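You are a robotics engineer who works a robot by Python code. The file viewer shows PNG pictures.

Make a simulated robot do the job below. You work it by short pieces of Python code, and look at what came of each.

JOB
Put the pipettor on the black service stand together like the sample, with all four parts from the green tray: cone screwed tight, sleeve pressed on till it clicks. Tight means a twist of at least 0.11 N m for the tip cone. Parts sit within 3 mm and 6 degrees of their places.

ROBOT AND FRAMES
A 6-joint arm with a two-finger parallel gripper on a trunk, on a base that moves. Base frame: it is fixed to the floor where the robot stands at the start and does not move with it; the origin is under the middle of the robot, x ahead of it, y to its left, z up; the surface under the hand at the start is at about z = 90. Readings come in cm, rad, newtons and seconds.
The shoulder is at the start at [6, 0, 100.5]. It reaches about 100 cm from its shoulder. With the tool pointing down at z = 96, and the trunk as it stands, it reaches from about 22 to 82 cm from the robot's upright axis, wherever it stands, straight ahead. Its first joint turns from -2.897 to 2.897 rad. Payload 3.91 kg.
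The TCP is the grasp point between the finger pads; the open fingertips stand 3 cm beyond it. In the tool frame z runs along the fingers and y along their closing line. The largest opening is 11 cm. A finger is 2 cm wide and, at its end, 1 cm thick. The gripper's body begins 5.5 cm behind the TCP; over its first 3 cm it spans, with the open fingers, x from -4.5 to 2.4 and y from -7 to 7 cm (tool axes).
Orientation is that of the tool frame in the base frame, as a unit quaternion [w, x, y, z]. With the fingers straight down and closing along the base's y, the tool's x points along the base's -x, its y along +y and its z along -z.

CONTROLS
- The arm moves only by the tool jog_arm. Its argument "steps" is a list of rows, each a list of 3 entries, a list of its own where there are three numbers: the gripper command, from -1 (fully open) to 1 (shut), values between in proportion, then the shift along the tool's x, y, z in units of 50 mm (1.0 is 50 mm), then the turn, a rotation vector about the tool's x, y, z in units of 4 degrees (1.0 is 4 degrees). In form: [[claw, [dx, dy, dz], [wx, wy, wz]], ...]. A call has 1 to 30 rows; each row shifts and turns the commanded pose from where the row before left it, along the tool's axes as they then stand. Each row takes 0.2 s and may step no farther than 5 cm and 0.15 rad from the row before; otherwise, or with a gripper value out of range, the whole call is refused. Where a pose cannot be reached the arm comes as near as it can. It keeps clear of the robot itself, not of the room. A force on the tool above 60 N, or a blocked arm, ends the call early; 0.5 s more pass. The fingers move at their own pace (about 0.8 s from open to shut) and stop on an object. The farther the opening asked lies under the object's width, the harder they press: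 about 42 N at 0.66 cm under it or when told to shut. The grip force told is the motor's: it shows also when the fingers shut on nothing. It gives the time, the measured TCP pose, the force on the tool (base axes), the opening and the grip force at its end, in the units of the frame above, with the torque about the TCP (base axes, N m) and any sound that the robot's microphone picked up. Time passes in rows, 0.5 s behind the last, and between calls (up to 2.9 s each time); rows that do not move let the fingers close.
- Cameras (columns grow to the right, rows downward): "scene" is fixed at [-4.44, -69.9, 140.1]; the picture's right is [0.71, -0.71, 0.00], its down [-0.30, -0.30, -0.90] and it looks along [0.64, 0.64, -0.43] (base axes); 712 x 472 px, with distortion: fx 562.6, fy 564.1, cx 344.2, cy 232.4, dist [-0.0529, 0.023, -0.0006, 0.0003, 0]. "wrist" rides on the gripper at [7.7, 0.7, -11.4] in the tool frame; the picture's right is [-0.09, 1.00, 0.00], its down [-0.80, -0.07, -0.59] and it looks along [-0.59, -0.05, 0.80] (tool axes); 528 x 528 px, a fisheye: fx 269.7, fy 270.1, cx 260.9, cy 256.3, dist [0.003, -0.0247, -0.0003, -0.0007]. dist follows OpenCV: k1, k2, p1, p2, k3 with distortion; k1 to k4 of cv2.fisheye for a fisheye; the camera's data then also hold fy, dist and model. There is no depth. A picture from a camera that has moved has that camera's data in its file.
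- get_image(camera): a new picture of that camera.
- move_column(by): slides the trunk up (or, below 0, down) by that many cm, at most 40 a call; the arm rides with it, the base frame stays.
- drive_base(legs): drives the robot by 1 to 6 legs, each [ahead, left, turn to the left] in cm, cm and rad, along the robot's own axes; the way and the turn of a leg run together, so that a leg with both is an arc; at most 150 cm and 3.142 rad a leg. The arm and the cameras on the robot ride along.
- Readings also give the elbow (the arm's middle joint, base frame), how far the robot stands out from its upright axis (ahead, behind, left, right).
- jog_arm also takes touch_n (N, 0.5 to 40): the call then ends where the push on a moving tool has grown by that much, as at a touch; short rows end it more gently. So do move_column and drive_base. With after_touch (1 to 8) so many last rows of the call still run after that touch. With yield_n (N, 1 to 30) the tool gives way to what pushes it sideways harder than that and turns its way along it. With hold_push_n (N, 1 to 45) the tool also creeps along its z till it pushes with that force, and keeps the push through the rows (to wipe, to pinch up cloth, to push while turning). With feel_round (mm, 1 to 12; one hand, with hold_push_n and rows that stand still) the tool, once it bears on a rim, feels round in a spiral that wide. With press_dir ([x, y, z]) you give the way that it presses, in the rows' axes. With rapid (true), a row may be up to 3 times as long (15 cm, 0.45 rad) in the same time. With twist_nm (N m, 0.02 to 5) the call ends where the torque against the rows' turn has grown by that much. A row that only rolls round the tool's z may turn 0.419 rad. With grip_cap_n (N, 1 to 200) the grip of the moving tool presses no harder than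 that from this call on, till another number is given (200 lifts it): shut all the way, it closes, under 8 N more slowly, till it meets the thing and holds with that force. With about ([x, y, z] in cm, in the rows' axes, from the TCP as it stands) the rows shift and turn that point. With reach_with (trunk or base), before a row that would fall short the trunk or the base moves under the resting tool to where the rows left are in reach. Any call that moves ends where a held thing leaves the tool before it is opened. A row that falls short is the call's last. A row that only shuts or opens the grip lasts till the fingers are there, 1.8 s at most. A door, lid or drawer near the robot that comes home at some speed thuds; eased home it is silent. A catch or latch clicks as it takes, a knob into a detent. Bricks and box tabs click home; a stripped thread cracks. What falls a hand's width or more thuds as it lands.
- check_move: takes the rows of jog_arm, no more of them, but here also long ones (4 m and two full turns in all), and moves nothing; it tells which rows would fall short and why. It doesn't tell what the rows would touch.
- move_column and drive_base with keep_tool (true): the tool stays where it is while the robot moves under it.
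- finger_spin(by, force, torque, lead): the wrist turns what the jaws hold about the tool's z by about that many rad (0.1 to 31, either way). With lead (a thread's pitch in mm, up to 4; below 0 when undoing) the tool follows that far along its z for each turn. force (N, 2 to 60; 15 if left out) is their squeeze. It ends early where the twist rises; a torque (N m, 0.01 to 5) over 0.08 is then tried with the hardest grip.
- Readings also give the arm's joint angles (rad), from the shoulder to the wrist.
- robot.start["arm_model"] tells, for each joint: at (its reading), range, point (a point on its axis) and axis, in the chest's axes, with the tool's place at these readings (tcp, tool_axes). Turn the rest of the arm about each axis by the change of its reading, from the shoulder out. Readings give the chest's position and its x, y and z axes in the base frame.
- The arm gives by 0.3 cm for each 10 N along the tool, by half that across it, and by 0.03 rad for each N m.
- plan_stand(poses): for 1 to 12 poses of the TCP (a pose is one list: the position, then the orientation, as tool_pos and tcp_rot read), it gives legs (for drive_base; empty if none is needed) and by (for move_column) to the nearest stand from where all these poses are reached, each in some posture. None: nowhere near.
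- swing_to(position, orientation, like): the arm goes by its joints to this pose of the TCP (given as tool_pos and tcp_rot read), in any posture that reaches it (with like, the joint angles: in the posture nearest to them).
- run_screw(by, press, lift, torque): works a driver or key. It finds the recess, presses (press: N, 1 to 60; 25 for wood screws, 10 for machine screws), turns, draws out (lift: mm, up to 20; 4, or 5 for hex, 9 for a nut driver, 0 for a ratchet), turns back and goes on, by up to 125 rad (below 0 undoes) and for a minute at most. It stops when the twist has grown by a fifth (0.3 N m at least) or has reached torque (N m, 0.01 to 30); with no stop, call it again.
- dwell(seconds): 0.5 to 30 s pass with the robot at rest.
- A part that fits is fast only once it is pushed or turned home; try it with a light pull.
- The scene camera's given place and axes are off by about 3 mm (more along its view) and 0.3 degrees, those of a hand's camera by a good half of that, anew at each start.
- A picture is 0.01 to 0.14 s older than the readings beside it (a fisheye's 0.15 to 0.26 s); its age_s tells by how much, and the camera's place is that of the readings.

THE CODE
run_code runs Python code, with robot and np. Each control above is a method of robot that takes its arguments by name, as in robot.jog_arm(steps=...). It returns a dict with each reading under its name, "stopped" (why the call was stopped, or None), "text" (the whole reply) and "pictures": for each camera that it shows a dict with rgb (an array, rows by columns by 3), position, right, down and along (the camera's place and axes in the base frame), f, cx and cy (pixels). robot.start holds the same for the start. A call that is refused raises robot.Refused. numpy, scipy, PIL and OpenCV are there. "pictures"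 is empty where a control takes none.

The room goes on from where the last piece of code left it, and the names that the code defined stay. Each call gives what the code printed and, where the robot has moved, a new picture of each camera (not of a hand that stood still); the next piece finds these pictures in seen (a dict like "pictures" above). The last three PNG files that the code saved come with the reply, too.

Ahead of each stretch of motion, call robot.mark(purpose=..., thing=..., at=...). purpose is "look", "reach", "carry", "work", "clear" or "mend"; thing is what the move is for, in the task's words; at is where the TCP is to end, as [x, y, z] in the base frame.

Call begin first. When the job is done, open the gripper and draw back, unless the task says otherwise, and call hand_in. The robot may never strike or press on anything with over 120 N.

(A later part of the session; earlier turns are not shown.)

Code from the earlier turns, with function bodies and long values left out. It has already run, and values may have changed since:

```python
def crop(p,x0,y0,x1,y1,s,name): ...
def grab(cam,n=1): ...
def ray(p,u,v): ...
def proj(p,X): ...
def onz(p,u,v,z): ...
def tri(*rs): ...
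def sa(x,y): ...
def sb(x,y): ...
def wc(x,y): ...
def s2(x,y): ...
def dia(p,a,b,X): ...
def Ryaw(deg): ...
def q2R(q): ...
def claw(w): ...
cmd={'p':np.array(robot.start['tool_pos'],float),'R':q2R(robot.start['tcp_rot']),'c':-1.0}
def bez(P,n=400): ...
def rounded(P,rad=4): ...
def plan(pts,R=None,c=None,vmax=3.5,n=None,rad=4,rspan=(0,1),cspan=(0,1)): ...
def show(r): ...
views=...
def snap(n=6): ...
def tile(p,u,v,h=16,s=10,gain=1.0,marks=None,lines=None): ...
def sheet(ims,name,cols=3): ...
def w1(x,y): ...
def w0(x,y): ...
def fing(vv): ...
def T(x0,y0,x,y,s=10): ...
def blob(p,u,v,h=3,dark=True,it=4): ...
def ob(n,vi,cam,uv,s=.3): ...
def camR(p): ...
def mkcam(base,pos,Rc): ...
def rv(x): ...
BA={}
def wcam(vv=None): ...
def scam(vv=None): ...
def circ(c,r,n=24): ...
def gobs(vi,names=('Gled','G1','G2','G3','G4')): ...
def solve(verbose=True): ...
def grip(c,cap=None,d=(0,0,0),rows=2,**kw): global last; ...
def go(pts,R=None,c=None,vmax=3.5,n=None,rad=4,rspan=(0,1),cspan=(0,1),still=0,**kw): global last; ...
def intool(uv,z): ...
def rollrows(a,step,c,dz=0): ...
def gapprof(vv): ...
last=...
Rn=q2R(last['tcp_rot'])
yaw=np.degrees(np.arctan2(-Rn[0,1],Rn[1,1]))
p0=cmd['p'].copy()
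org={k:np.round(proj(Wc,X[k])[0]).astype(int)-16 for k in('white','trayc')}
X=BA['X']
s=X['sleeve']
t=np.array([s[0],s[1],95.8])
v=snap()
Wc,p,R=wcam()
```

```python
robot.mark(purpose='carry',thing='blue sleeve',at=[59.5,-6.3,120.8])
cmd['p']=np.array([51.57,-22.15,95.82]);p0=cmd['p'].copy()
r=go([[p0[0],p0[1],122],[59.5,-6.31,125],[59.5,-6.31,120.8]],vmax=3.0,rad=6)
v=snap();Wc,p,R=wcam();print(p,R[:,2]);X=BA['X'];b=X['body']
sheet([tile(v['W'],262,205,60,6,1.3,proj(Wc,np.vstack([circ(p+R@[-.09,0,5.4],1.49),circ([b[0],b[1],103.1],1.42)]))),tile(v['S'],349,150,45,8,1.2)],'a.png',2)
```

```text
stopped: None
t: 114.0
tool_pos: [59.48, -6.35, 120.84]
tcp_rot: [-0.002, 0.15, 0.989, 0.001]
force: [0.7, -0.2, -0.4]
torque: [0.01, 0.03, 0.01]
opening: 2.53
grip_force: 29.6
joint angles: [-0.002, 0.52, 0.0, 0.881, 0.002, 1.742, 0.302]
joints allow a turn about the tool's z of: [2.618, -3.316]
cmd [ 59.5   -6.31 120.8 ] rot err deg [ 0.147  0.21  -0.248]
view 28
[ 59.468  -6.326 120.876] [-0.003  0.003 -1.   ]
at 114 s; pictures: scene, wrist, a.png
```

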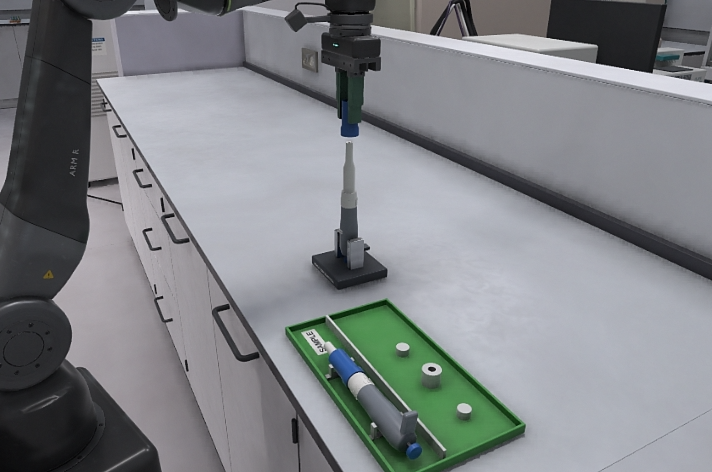

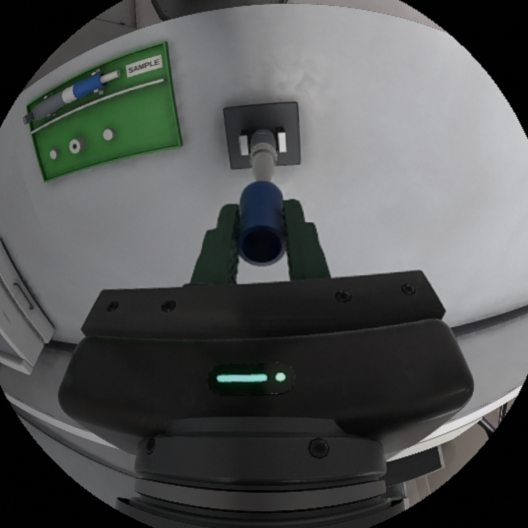

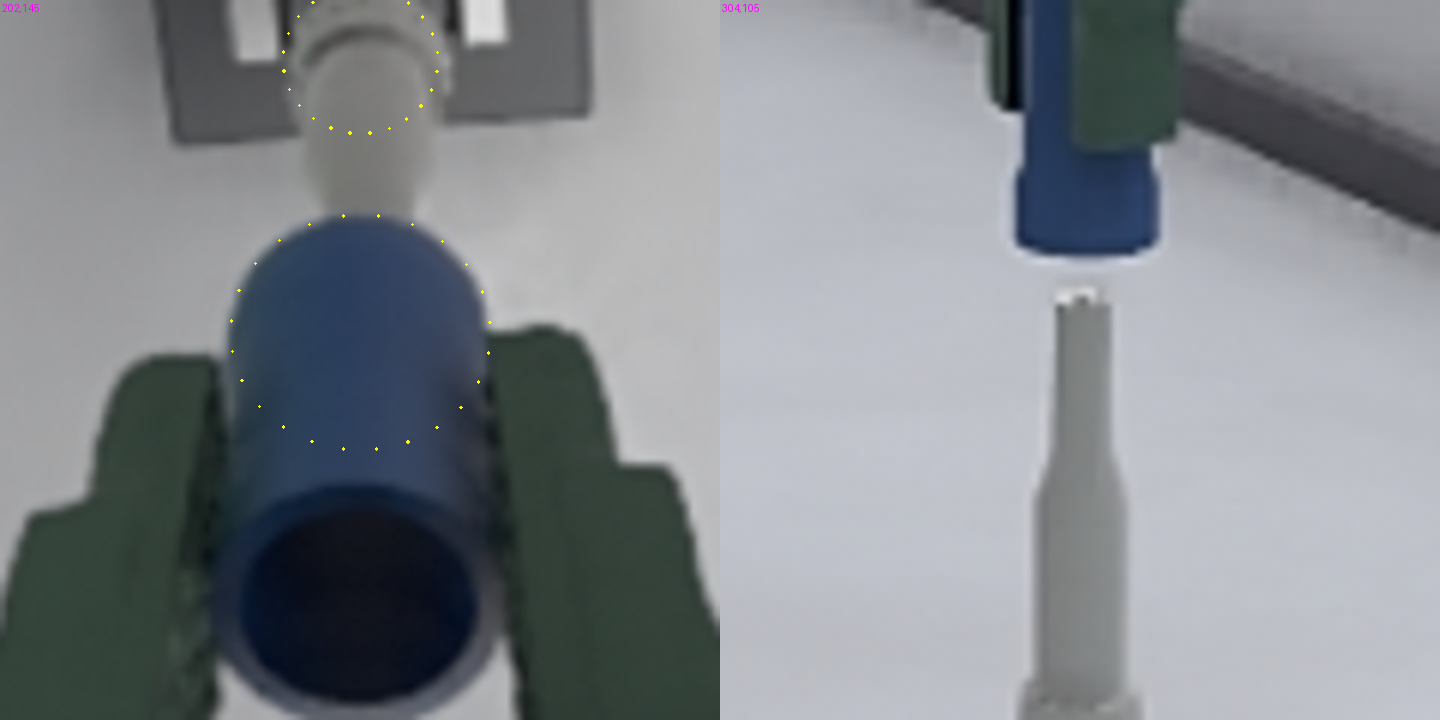

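```python
cmd['p']=np.array([59.48,-6.34,120.85]);t=np.array([59.48,-6.27,0])
robot.mark(purpose='carry',thing='blue sleeve',at=[59.48,-6.27,111.3])
r=go([[t[0],t[1],119.5],[t[0],t[1],110.9]],vmax=.45,rad=.3,touch_n=5)
v=snap();Wc,p,R=wcam();print(p,R[:,2])
sheet([tile(v['W'],262,215,60,6,1.3),tile(v['S'],349,175,40,9,1.2)],'a.png',2)
```

```text
stopped: None
t: 119.3
tool_pos: [59.63, -6.19, 111.01]
tcp_rot: [0.001, 0.151, 0.989, 0.001]
force: [2.4, 1.2, 3.9]
torque: [0.01, -0.06, 0.0]
opening: 2.53
grip_force: 30.1
joint angles: [-0.003, 0.543, 0.0, 1.121, 0.002, 1.477, 0.304]
joints allow a turn about the tool's z of: [2.618, -3.316]
heard: snap
cmd [ 59.48  -6.27 110.9 ] rot err deg [ 0.096 -0.13  -0.362]
view 29
[ 59.539  -6.315 111.058] [ 0.002  0.002 -1.   ]
at 119 s; pictures: scene, wrist, a.png
```

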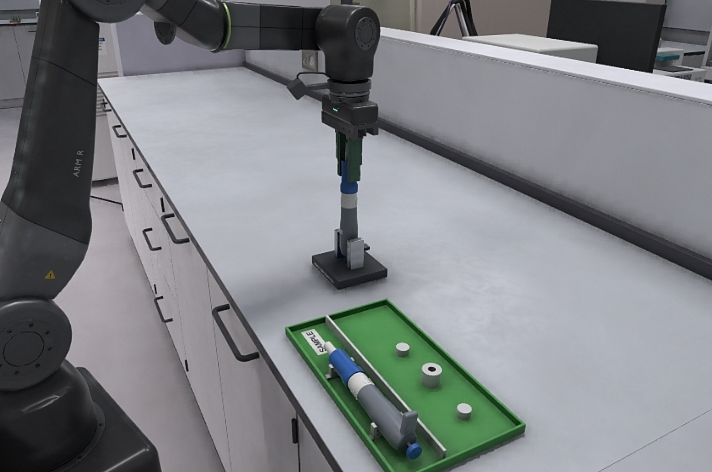

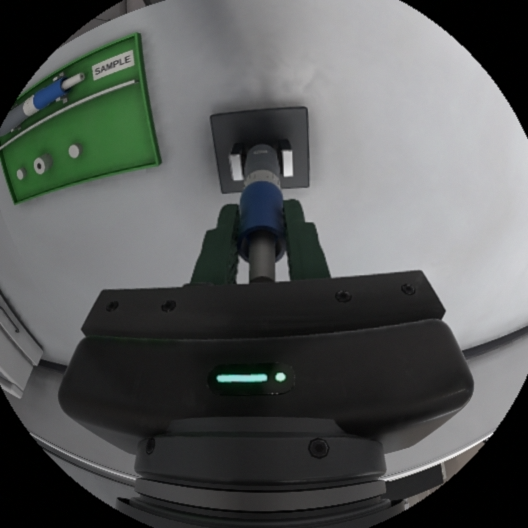

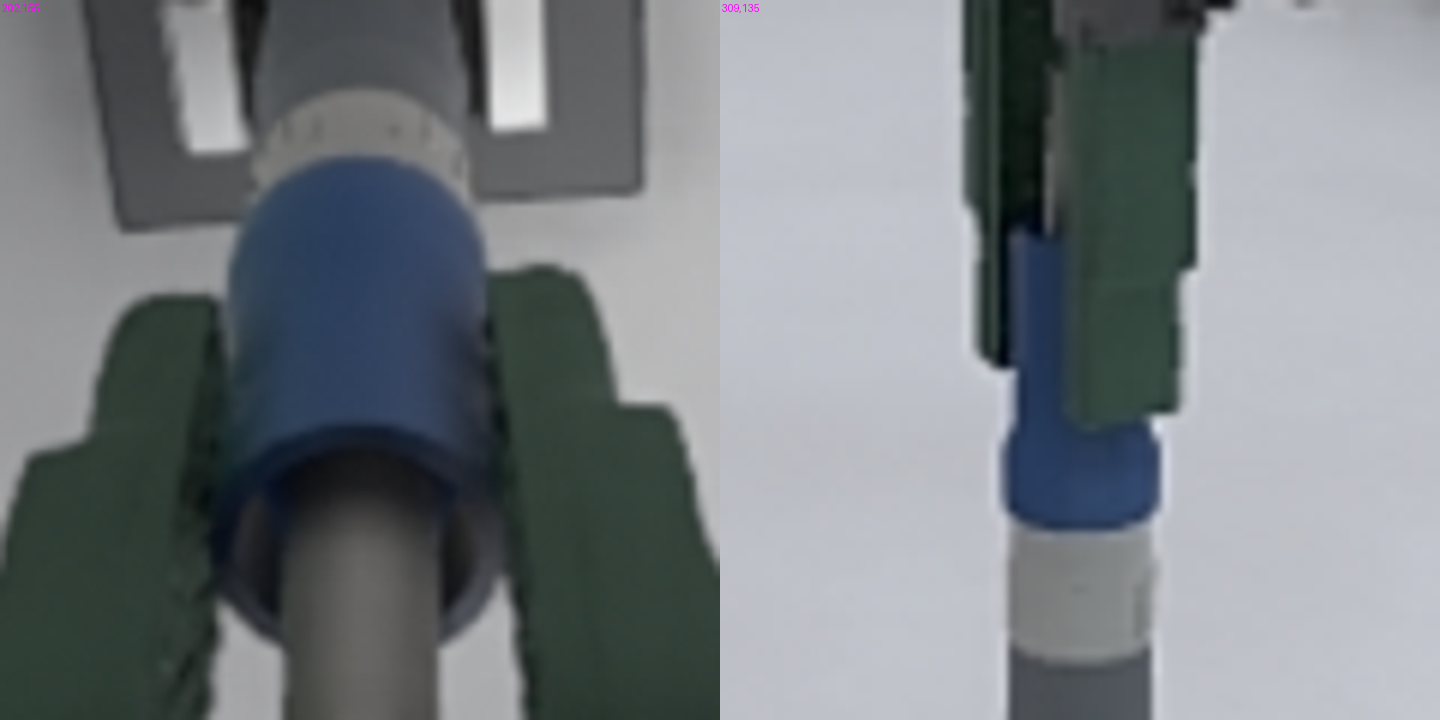

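```python
robot.mark(purpose='work',thing='blue sleeve',at=[59.5,-6.27,111.1])
def prof(vv):
    g=np.asarray(vv['S']['rgb']).mean(2);return g[188:212,347:351].mean(1).round(0)
print(prof(v))
r=grip(1.0,d=(0.03,0.01,.19),rows=3)
v=snap();print(prof(v))
```

```text
[ 55.  57.  57.  57.  55.  48. 109. 112. 110. 110. 111. 113. 110. 114.
 114. 115. 115. 114. 115. 119.  93.  61.  65.  65.]
stopped: None
t: 120.2
tool_pos: [59.64, -6.19, 111.01]
tcp_rot: [0.001, 0.151, 0.989, 0.001]
force: [1.8, -1.2, 0.1]
mean force: [1.85, 0.56, -0.01]
torque: [0.0, -0.07, -0.01]
opening: 2.53
grip_force: 28.7
joint angles: [-0.005, 0.543, 0.0, 1.121, 0.002, 1.478, 0.304]
joints allow a turn about the tool's z of: [2.618, -3.316]
view 30
[ 55.  56.  57.  57.  55.  48. 109. 112. 110. 110. 112. 113. 110. 114.
 114. 115. 115. 114. 115. 119.  93.  61.  65.  65.]
at 120 s; pictures: scene, wrist
```

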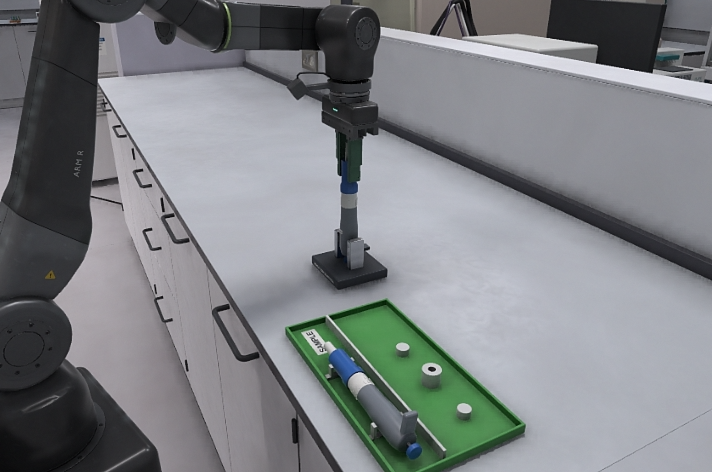

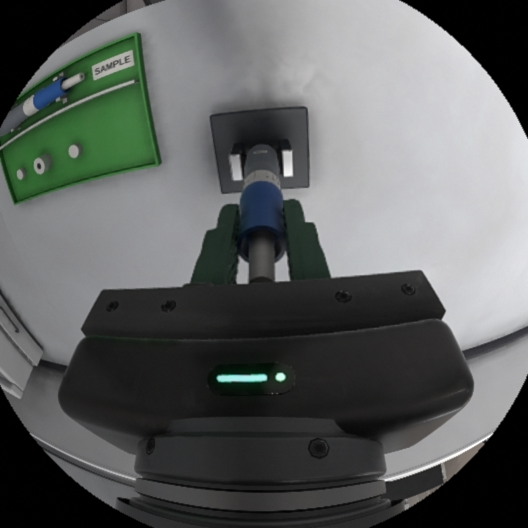

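```python
r=grip(1.0,d=(0.0,0.0,.11),rows=3)
v=snap();print(prof(v))
```

```text
stopped: None
t: 121.1
tool_pos: [59.64, -6.19, 111.01]
tcp_rot: [0.0, 0.151, 0.989, 0.001]
force: [1.6, 0.3, -4.5]
mean force: [1.22, 0.29, -3.9]
torque: [-0.01, -0.05, -0.01]
opening: 2.53
grip_force: 29.2
joint angles: [-0.005, 0.543, 0.0, 1.121, 0.002, 1.478, 0.304]
joints allow a turn about the tool's z of: [2.618, -3.316]
view 31
[ 54.  55.  56.  56.  54.  47. 109. 112. 110. 109. 111. 113. 110. 113.
 114. 114. 115. 114. 114. 119.  93.  60.  65.  65.]
at 121 s; pictures: scene, wrist
```

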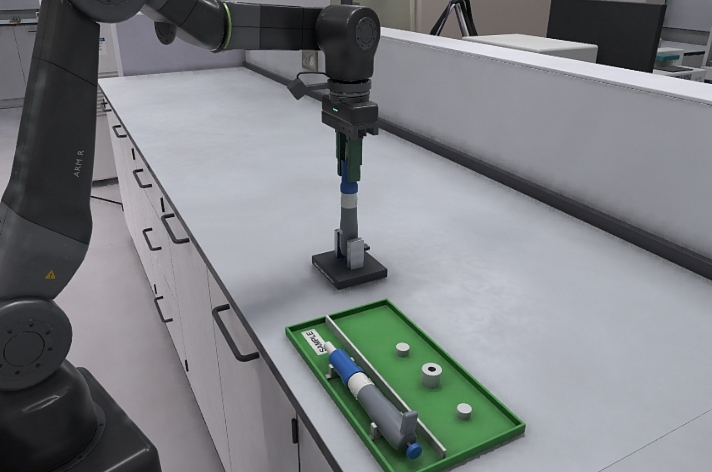

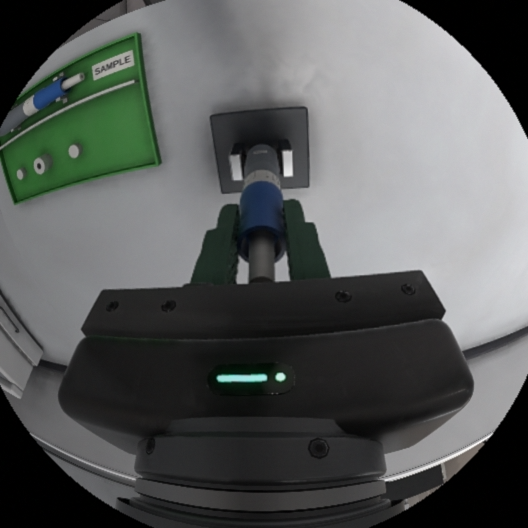

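```python
robot.mark(purpose='clear',thing='blue sleeve',at=[59.55,-6.27,125])
r=grip(claw(5.5),rows=1)
p0=cmd['p'].copy()
r=go([[p0[0],p0[1],125]],c=-1.0,vmax=3)
v=snap(8);sc=scam();b=BA['X']['body']
# sample's lengths along its axis, from wrist view 14 and the scene
sheet([tile(v['S'],349,190,55,8,1.2)],'a.png',1)
crop(views[13]['W'],140,30,330,110,7,'b.png')
```

```text
stopped: None
t: 122.8
tool_pos: [59.6, -6.2, 111.04]
tcp_rot: [0.0, 0.151, 0.989, 0.001]
force: [-0.2, -0.5, 0.2]
mean force: [0.55, -0.2, -0.43]
torque: [-0.01, -0.02, -0.02]
opening: 5.54
grip_force: 0.2
joint angles: [-0.005, 0.543, 0.0, 1.119, 0.002, 1.48, 0.304]
joints allow a turn about the tool's z of: [2.618, -3.316]
stopped: None
t: 124.6
tool_pos: [59.49, -6.38, 125.02]
tcp_rot: [0.0, 0.151, 0.989, 0.001]
force: [-0.1, -0.1, -0.7]
torque: [-0.01, 0.0, -0.03]
opening: 10.97
grip_force: 0.0
joint angles: [-0.003, 0.529, 0.0, 0.756, 0.002, 1.857, 0.304]
joints allow a turn about the tool's z of: [2.618, -3.316]
cmd [ 59.51  -6.26 125.  ] rot err deg [ 0.113 -0.017 -0.362]
view 32
at 125 s; pictures: scene, wrist, a.png, b.png
```

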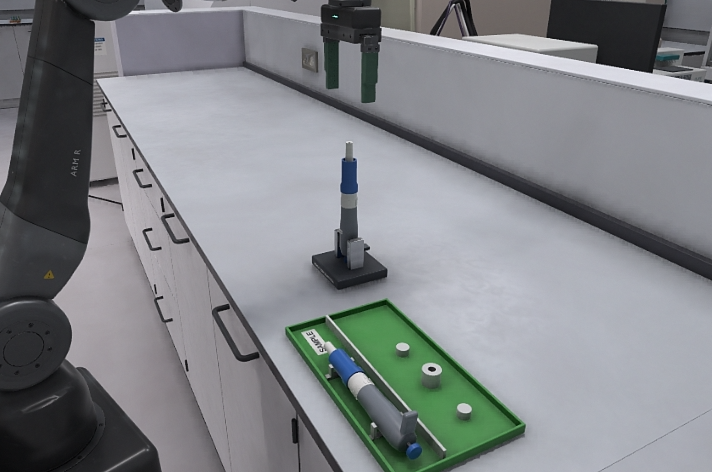

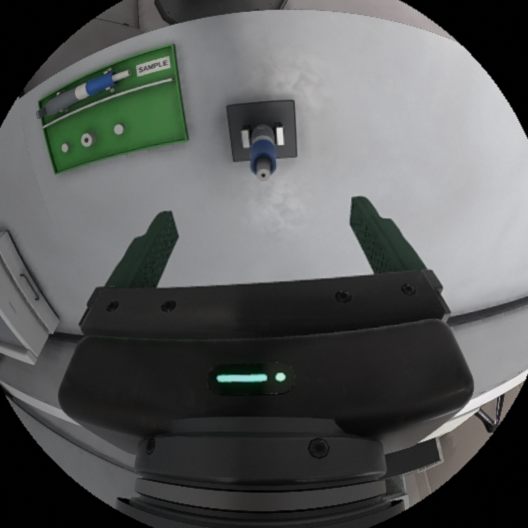

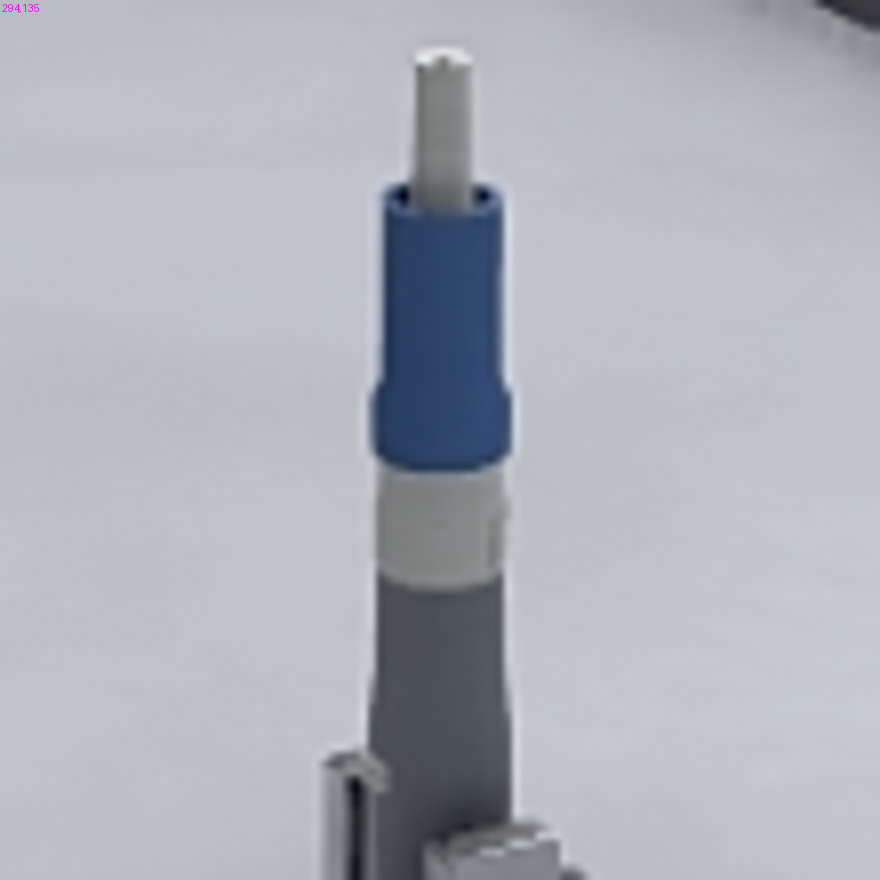

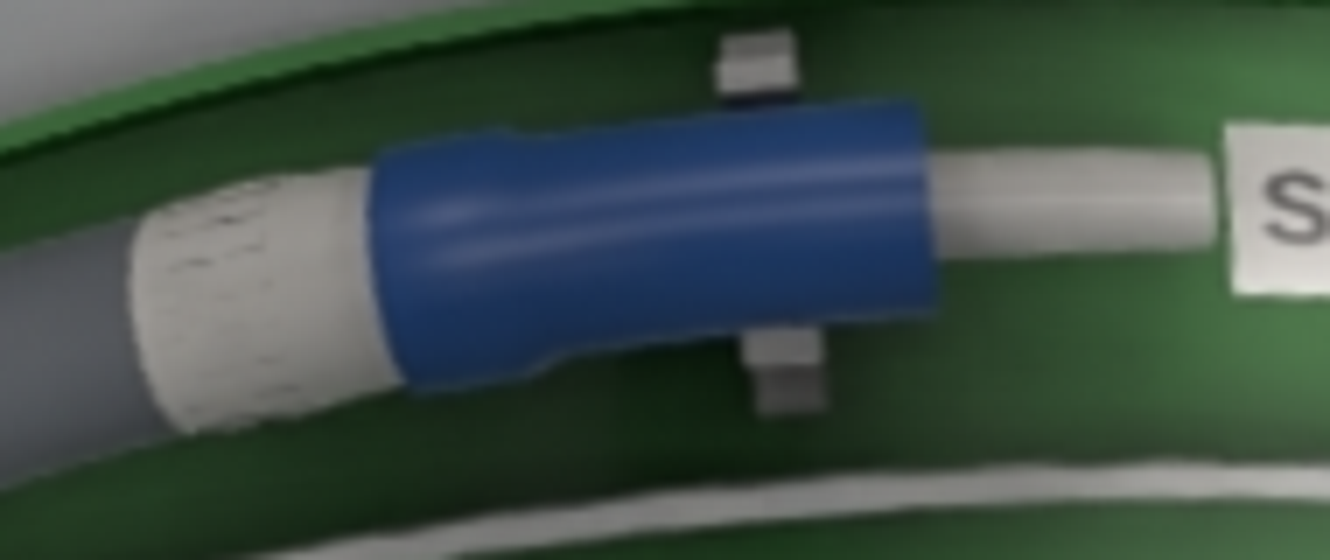

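```python
def zat(uv,r):
    o,d=ray(sc,*uv);h=np.linalg.norm(b[:2]-o[:2])-r;return o[2]+d[2]*h/np.linalg.norm(d[:2])
z=[zat(T(294,135,441,589,8),1.38),zat(T(294,135,441,471,8),1.49),zat(T(294,135,442,198,8),0),zat(T(294,135,443,58,8),0)]
print('built: nut, sleeve, tip',np.diff(z),z)
Wc=BA['W'][13];ax=np.array([np.sin(np.radians(17)),np.cos(np.radians(17)),0])
tip,e=tri(ray(Wc,*T(140,30,1214,198,7)),ray(wcam(views[26])[0],180,34.5));print('sample tip',tip,e)
def along(uv,r):
    o,d=ray(Wc,*uv);s=np.linspace(10,35,5000);P=o+s[:,None]*d-tip;a=P@ax;rr=np.linalg.norm(P-a[:,None]*ax,axis=1);i=np.argmax(rr<r) if (rr<r).any() else np.argmin(rr);return a[i]
a=[along(T(140,30,134,325,7),1.38),along(T(140,30,373,272,7),1.49),along(T(140,30,931,208,7),1.27),along(T(140,30,1217,198,7),.58)]
print('sample: nut, sleeve, tip',np.diff(a))
```

```text
built: nut, sleeve, tip [2.729 5.49  2.993] [np.float64(102.9625377281093), np.float64(105.69163917511678), np.float64(111.18124496012396), np.float64(114.17456615701943)]
sample tip [ 39.703 -21.838  92.329] [0.04000570060602618, 0.040005700606012495]
sample: nut, sleeve, tip [2.62  5.513 2.958]
at 125 s; pictures: none, as the robot has not moved
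```

Request:
hand_in()

```text
Handed in.
```

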